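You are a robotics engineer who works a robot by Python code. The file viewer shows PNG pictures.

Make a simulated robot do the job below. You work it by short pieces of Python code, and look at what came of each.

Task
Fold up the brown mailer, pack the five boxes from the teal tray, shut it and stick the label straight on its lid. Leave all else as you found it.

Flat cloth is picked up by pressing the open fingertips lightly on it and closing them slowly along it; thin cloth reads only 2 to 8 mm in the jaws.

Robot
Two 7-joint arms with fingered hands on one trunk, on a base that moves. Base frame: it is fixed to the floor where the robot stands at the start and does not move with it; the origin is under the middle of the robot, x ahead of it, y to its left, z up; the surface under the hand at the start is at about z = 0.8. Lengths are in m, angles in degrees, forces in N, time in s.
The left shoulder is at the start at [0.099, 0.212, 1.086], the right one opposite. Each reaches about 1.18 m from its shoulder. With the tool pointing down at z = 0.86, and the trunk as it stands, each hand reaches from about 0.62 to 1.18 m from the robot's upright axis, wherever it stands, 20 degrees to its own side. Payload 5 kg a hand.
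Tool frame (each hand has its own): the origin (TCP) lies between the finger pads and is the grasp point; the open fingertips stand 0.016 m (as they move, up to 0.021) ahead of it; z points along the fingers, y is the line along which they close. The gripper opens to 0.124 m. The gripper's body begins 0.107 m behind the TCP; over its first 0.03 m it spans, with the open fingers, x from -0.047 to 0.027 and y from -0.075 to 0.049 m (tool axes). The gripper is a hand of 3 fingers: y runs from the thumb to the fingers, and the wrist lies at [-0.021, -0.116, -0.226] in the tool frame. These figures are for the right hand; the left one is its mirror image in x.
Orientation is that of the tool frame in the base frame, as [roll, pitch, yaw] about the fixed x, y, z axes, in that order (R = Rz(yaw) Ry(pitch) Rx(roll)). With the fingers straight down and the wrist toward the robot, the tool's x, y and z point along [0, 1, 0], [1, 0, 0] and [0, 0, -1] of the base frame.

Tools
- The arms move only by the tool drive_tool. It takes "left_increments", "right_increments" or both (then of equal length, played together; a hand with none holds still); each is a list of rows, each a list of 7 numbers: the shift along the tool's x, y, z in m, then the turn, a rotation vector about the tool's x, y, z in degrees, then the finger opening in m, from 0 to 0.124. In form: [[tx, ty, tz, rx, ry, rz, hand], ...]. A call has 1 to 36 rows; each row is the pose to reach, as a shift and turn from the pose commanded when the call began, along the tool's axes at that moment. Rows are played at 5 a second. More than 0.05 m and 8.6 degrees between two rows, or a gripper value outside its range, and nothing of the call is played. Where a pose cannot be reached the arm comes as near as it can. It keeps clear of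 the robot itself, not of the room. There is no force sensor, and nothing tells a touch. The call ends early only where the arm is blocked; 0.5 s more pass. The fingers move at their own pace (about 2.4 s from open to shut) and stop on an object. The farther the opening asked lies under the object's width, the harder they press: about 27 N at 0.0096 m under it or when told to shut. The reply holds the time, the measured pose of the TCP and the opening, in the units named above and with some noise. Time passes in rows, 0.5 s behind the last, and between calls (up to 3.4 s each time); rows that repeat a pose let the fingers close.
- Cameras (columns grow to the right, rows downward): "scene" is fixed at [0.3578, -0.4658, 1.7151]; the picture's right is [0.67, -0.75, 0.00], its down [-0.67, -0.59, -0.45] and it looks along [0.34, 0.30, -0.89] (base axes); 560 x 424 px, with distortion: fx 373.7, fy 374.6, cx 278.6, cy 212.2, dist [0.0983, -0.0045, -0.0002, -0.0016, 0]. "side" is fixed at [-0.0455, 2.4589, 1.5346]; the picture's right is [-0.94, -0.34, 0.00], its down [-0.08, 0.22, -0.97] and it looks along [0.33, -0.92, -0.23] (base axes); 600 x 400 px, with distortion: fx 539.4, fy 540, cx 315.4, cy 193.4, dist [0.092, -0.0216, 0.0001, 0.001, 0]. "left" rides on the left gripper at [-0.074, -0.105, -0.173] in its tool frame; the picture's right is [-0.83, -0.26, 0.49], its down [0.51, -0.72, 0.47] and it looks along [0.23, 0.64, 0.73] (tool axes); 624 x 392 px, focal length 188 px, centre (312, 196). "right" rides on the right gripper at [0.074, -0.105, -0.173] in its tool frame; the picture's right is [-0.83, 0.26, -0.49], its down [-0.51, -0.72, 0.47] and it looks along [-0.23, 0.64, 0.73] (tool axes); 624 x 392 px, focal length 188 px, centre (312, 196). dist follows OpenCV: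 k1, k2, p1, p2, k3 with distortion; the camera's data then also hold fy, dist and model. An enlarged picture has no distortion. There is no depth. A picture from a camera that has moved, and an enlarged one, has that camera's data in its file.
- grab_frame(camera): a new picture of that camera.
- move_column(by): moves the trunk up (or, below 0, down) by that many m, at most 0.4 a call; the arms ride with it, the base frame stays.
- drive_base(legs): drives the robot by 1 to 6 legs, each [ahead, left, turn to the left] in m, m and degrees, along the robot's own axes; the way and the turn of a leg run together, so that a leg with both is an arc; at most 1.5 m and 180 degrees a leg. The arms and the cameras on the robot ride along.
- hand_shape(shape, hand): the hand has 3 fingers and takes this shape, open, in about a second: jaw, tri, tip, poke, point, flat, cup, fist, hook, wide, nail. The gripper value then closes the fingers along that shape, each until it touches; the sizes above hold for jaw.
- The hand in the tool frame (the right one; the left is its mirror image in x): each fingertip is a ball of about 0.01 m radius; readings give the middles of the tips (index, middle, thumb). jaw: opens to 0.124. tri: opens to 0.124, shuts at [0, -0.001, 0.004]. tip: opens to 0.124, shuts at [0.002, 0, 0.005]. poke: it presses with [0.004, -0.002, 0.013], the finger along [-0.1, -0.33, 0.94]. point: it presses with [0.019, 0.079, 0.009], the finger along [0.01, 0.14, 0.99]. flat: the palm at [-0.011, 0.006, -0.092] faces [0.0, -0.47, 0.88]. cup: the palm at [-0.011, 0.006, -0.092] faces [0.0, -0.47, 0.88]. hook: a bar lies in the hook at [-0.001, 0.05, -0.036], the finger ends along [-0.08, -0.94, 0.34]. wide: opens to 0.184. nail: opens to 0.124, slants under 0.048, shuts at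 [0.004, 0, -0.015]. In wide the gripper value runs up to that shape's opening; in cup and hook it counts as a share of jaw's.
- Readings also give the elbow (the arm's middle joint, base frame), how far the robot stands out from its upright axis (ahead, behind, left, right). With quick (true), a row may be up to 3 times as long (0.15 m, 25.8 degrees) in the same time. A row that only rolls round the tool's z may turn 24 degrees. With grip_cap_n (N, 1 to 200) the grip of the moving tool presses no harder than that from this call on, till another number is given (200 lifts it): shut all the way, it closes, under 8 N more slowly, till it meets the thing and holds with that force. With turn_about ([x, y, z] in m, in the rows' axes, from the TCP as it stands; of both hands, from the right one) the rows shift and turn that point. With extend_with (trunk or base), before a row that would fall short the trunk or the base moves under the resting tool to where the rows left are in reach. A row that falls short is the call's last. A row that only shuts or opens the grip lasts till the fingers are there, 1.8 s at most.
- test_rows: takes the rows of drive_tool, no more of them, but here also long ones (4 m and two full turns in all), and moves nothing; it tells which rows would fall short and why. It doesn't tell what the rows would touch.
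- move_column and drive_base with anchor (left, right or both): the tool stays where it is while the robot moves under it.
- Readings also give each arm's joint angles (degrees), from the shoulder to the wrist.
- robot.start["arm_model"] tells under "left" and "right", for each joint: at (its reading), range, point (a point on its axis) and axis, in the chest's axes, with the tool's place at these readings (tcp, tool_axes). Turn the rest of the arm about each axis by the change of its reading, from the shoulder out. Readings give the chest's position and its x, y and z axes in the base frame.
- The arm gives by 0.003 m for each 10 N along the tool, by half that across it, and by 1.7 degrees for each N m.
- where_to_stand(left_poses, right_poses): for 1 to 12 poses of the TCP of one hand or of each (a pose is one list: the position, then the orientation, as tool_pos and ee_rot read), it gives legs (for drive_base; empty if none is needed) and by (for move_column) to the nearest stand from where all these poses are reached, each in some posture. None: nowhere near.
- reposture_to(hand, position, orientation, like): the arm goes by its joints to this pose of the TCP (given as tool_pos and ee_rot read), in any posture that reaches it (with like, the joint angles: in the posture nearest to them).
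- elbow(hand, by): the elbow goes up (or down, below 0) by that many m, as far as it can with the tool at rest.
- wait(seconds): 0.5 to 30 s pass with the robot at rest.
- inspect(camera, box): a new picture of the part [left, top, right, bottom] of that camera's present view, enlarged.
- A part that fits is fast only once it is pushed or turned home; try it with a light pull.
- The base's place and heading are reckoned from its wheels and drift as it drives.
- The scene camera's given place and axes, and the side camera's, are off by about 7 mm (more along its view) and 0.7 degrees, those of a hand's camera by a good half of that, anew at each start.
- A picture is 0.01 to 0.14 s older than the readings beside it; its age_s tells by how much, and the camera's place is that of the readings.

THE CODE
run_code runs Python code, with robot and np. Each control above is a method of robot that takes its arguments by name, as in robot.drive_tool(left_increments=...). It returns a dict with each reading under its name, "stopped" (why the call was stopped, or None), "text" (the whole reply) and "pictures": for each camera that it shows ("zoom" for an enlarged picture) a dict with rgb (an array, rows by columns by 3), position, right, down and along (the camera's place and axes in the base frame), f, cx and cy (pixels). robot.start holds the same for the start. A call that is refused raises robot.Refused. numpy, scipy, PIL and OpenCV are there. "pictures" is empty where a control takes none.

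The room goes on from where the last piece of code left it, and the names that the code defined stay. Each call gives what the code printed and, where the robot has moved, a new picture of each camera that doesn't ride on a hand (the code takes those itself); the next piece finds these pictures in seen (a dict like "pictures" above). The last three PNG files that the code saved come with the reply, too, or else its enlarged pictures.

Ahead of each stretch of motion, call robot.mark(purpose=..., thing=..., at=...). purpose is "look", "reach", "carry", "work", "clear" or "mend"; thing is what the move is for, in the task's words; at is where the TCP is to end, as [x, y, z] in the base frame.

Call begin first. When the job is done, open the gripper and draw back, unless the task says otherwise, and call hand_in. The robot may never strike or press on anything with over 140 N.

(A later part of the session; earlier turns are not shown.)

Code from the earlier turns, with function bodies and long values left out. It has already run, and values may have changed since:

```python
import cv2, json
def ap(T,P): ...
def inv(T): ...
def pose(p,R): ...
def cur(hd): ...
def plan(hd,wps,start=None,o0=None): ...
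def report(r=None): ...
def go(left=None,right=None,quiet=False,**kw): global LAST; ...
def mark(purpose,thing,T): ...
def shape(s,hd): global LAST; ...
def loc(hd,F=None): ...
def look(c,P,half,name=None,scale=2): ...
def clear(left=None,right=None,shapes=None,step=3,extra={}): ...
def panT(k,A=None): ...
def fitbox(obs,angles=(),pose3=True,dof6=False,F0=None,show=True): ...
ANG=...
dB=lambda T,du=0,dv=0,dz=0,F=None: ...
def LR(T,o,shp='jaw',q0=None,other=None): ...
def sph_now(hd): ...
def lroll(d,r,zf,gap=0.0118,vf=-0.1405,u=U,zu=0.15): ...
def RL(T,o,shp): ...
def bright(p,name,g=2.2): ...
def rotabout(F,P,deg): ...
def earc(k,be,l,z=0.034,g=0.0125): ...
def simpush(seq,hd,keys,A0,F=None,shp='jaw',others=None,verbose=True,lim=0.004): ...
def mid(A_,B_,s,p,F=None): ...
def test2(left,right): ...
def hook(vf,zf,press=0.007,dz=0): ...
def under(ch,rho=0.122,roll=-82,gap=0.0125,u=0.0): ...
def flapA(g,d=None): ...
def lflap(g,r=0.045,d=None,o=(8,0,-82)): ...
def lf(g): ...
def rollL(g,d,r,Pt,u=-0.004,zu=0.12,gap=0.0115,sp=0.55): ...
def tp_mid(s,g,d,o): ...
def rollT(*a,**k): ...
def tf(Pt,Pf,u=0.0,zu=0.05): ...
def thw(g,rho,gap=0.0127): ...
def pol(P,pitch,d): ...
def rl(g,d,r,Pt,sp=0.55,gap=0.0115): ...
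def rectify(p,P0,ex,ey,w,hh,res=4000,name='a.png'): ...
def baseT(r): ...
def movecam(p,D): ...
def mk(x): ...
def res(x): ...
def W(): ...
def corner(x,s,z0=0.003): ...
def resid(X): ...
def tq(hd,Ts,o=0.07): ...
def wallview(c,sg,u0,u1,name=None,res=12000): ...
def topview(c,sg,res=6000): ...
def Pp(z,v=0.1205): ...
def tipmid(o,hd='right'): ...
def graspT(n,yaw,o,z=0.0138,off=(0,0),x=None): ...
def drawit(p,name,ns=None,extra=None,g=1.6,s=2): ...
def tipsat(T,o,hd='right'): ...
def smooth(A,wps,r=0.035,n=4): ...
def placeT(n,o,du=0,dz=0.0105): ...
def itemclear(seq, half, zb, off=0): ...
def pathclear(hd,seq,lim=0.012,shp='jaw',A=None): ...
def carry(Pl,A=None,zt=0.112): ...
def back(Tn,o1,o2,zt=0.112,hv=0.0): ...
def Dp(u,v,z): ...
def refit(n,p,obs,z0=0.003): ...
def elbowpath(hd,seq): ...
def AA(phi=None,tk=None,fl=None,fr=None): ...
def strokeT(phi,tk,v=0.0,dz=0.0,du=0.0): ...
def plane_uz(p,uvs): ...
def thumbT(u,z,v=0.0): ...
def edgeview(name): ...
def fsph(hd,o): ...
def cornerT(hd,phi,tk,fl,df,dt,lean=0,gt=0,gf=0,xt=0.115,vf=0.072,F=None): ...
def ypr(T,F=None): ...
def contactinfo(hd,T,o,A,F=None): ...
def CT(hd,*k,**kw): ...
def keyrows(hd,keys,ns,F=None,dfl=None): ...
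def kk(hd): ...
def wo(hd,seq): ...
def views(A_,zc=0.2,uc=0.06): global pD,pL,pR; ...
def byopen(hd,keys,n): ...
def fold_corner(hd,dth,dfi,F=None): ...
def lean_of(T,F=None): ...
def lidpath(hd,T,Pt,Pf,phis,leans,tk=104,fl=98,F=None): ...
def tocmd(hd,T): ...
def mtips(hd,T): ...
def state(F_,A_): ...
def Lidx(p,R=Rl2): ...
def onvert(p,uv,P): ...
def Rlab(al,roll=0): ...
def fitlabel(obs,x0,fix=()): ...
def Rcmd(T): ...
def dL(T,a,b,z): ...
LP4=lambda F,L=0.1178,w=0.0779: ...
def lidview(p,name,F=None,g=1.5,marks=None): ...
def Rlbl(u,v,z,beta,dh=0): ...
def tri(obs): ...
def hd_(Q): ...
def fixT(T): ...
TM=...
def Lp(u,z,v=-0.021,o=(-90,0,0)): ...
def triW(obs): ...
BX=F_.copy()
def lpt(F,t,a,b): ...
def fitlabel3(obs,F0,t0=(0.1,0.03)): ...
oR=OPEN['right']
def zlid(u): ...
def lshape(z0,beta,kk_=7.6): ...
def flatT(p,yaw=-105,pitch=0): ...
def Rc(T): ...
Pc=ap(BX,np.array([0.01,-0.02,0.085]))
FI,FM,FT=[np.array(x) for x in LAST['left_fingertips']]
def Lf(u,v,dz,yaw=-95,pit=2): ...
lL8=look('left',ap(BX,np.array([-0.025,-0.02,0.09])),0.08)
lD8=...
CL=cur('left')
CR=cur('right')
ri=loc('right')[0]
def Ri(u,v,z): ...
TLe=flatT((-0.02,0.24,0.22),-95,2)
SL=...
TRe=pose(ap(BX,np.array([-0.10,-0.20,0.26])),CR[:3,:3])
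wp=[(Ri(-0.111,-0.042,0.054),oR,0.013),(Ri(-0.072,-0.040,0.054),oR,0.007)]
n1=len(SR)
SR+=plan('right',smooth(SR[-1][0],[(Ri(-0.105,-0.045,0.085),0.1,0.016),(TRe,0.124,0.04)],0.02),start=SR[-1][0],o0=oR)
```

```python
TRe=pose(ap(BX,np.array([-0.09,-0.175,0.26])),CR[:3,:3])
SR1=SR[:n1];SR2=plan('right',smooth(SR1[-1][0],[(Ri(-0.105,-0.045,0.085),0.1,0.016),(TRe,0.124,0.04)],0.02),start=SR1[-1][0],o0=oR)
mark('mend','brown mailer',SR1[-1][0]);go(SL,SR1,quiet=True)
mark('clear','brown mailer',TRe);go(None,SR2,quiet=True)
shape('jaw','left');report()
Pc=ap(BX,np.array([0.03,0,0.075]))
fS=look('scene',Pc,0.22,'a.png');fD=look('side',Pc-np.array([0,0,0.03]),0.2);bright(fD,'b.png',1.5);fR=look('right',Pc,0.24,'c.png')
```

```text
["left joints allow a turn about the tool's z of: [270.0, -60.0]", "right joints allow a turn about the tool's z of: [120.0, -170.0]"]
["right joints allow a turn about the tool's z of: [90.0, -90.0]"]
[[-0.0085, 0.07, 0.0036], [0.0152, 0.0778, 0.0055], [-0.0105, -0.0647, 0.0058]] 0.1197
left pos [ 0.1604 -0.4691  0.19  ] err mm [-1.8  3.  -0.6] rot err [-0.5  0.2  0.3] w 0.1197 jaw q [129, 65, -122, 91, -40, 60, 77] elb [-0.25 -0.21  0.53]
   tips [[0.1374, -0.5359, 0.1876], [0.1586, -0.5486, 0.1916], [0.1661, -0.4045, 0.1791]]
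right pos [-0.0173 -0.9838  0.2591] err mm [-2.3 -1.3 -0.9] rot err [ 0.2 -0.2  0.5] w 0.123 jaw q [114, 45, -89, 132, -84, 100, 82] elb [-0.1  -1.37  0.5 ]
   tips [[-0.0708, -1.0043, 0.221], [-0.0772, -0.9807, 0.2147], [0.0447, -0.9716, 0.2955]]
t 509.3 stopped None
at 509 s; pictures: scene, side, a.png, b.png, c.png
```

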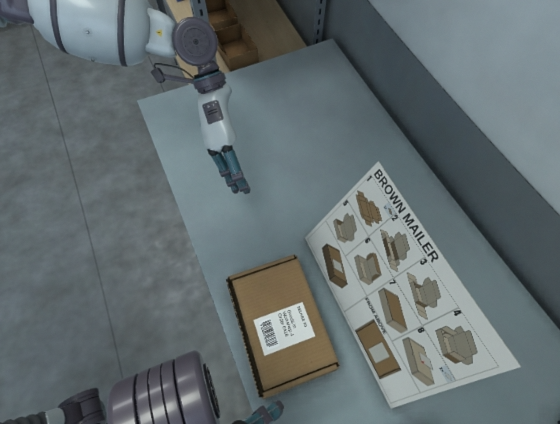

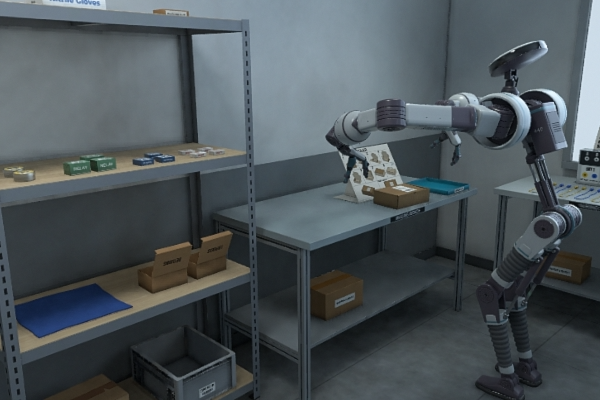

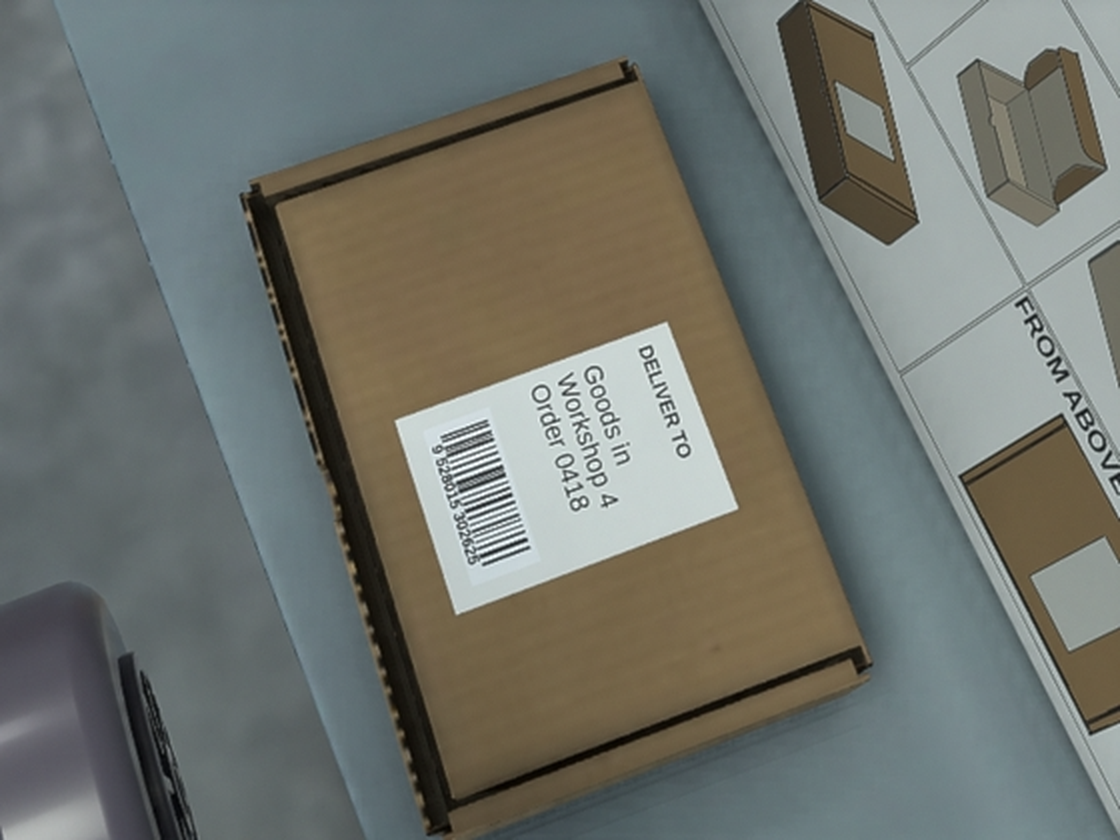

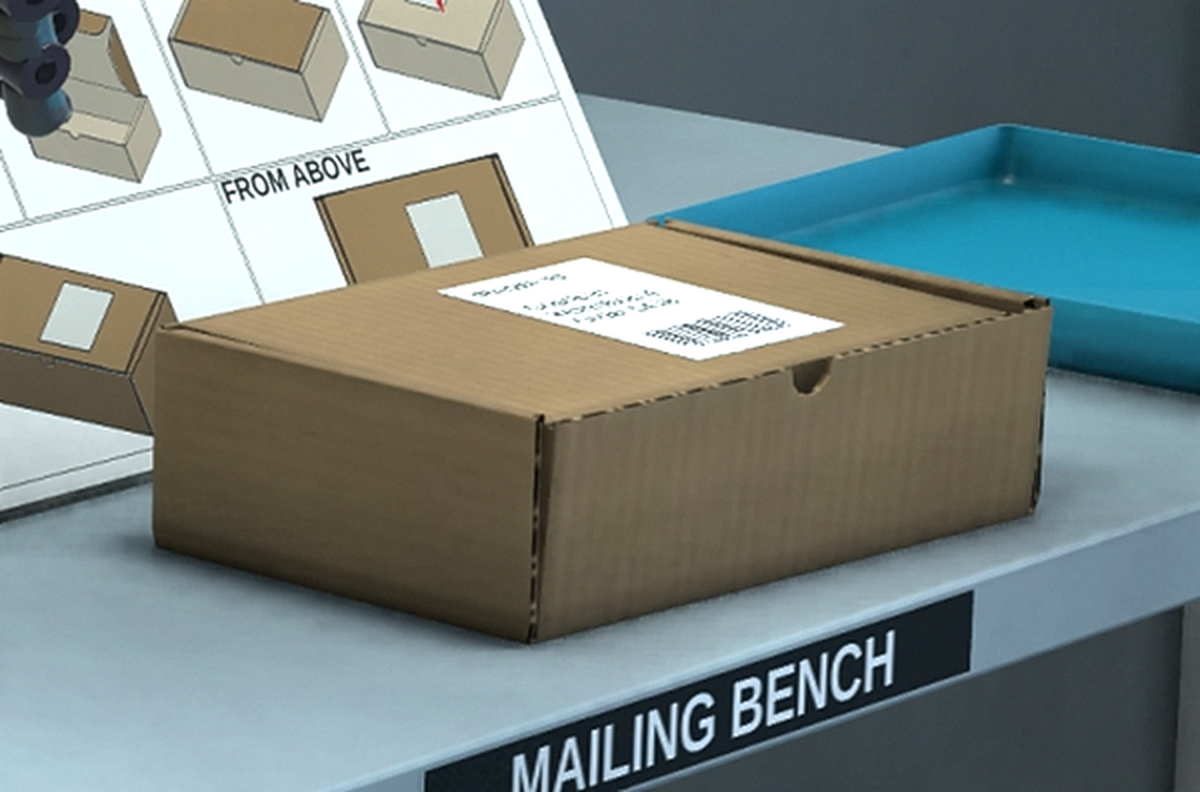

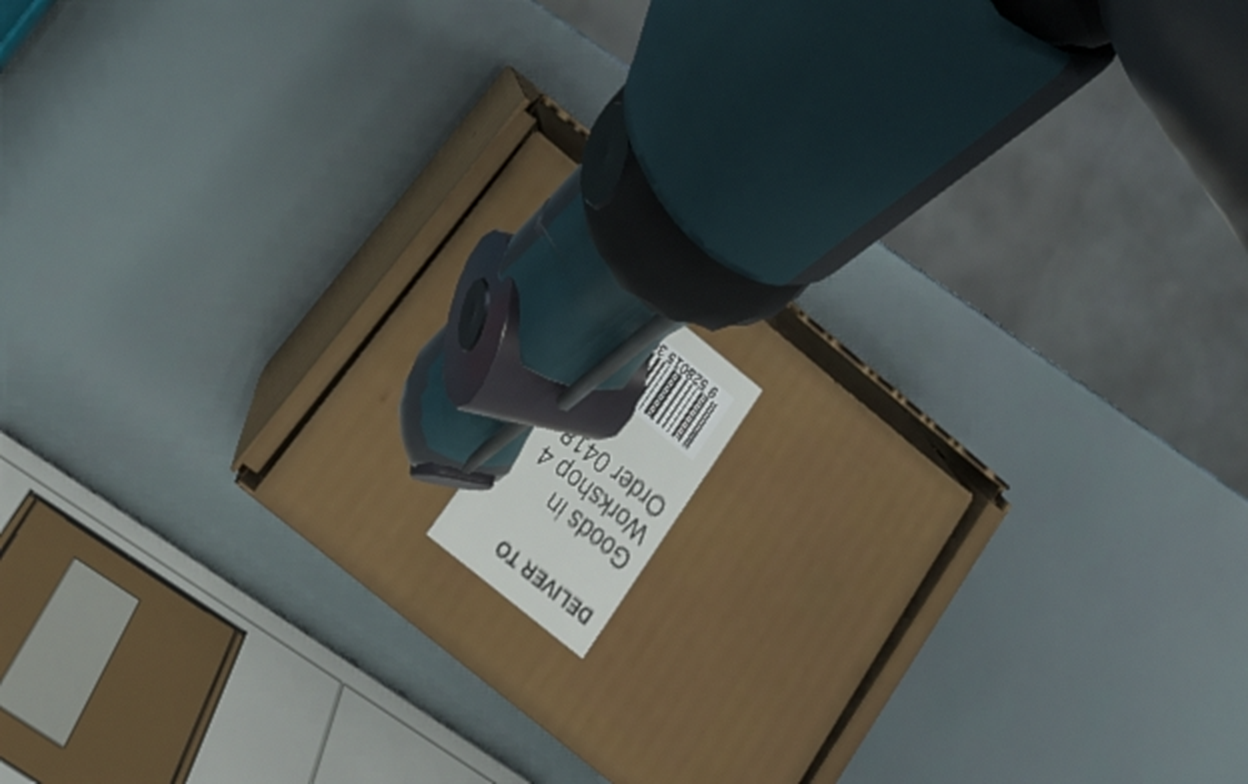

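```python
LAST=robot.wait(seconds=2.0);print(LAST['left_width'],LAST['right_width'],LAST['left_shape'])
obs=[('lid',(0.315,0.118,0),fS,(276,204),2),('lid',(0.315,-0.118,0),fS,(452,801),2),('lid',(0.155,-0.118,0),fS,(864,646),2),('lid',(0.155,0.118,0),fS,(639,76),2),('lid',(0.315,0.118,0),fR,(972,493),2),('lid',(0.315,-0.118,0),fR,(537,130),2),('lid',(0.155,-0.118,0),fR,(252,493),2)]
F_,A_=fitbox(obs,('lid',));print('lid angle',180-A_['lid']-A_['back']);BX=F_;LID=BX@panT('lid',A_)
Hm=cv2.getPerspectiveTransform(np.float32([(276,204),(639,76),(864,646),(452,801)]),np.float32([(-0.08,0.118),(0.08,0.118),(0.08,-0.118),(-0.08,-0.118)]))
q=cv2.perspectiveTransform(np.float32([[(395,419),(667,322),(738,509),(456,614)]]),Hm)[0];print(q.round(4),'centre',q.mean(0).round(4),'turn',np.degrees(np.arctan2(*((q[1]+q[2])-(q[0]+q[3]))[::-1])).round(2))
_=lidview(look('scene',Pc,0.22),'a.png',g=1.3,marks=TM)
p=look('side',ap(BX,np.array([0,-0.02,0.074])),0.1);bright(p,'b.png',1.2)
p=look('left',ap(BX,np.array([0,0.0,0.05])),0.25);bright(p,'c.png',1.4)
```

```text
0.1198 0.123 jaw
pose [ 0.1229 -0.8199 -0.    ] [ 0.  -0.  -5.1] {'lid': np.float64(96.2)} res mm [0.4 0.9 0.7 1.1 0.7 0.1 1.4]
lid angle -2.4481730677198925
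[[-0.0592  0.0181]
 [ 0.0544  0.0176]
 [ 0.0545 -0.0578]
 [-0.0588 -0.0581]] centre [-0.0023 -0.02  ] turn -0.06
at 511 s; pictures: scene, side, a.png, b.png, c.png
```

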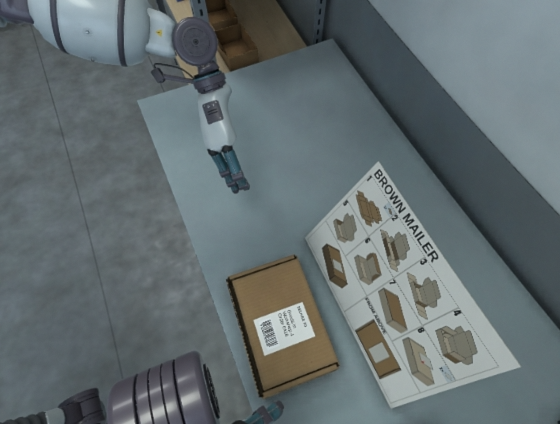

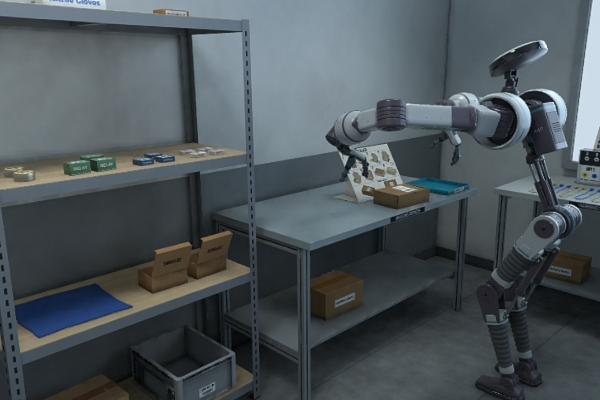

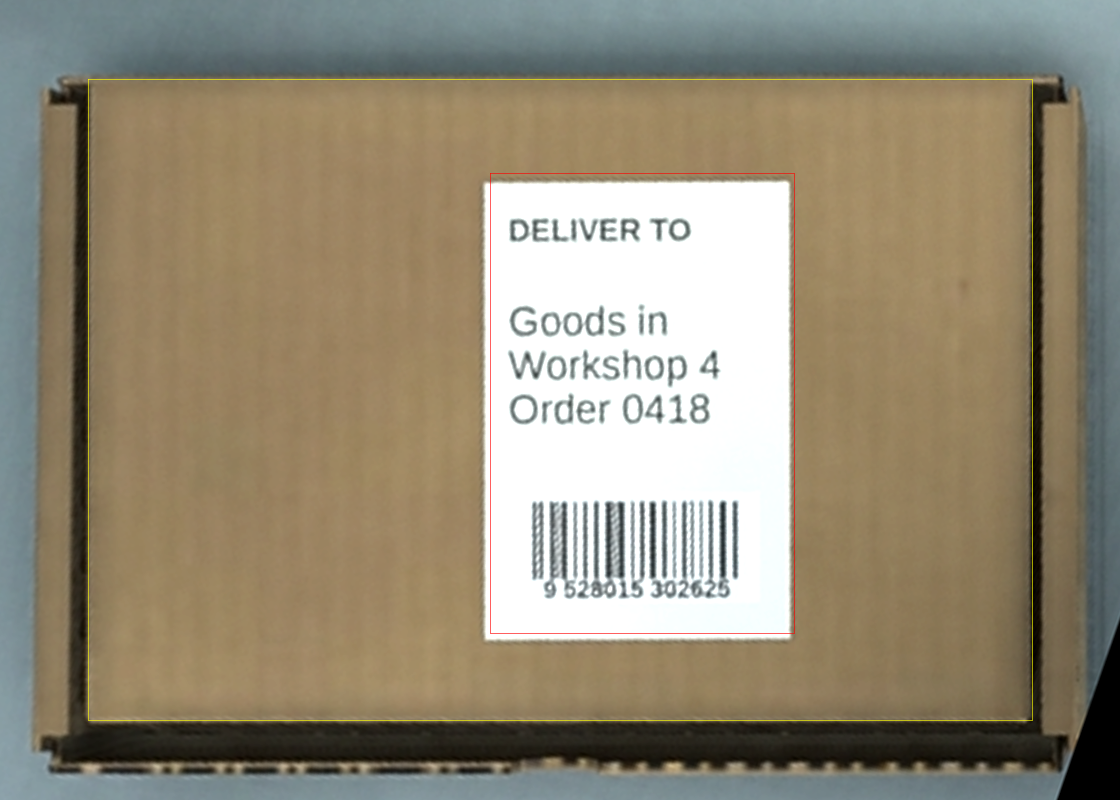

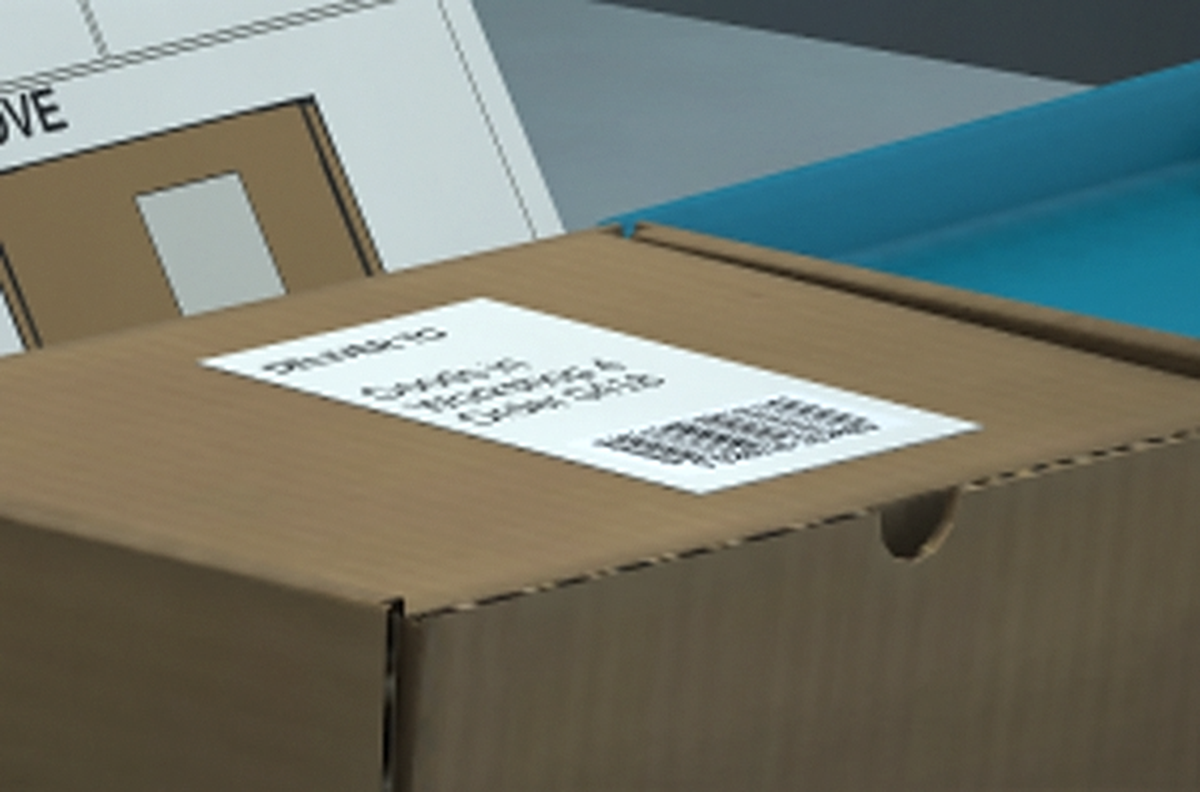

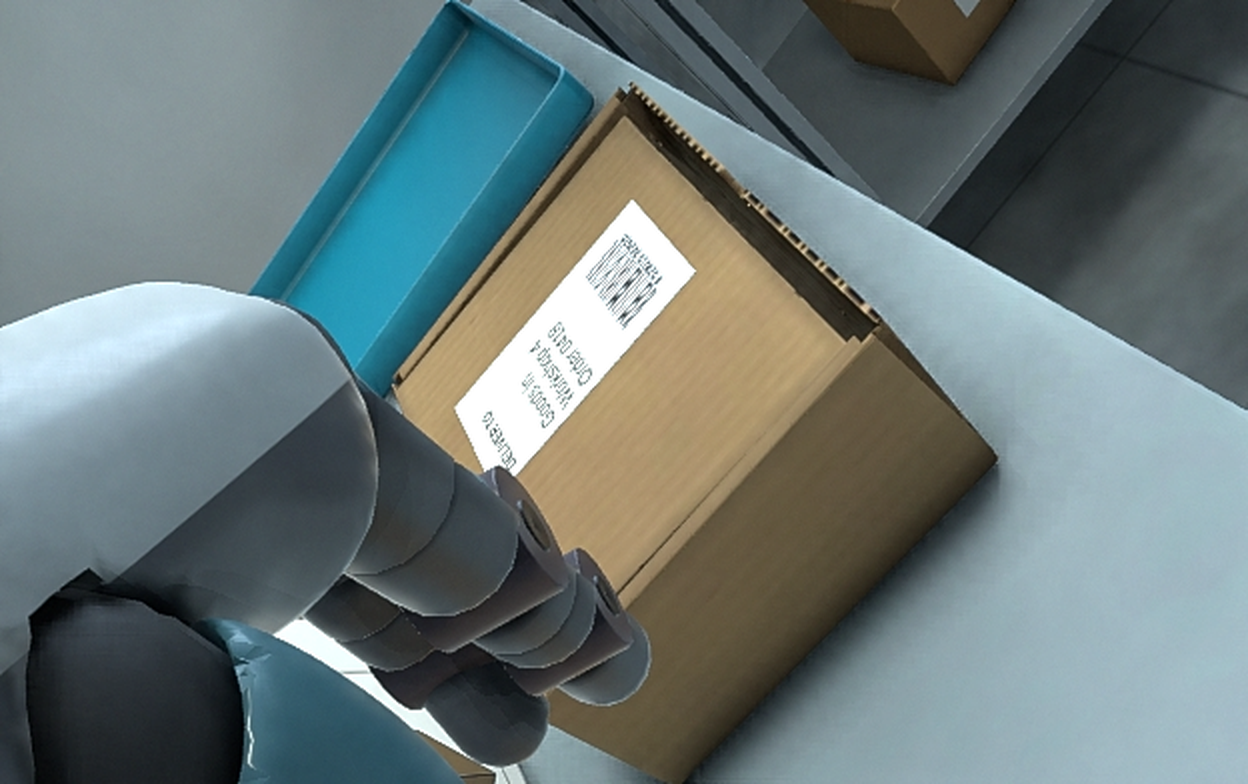

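Request:
hand_in()

```text
Handed in.
```

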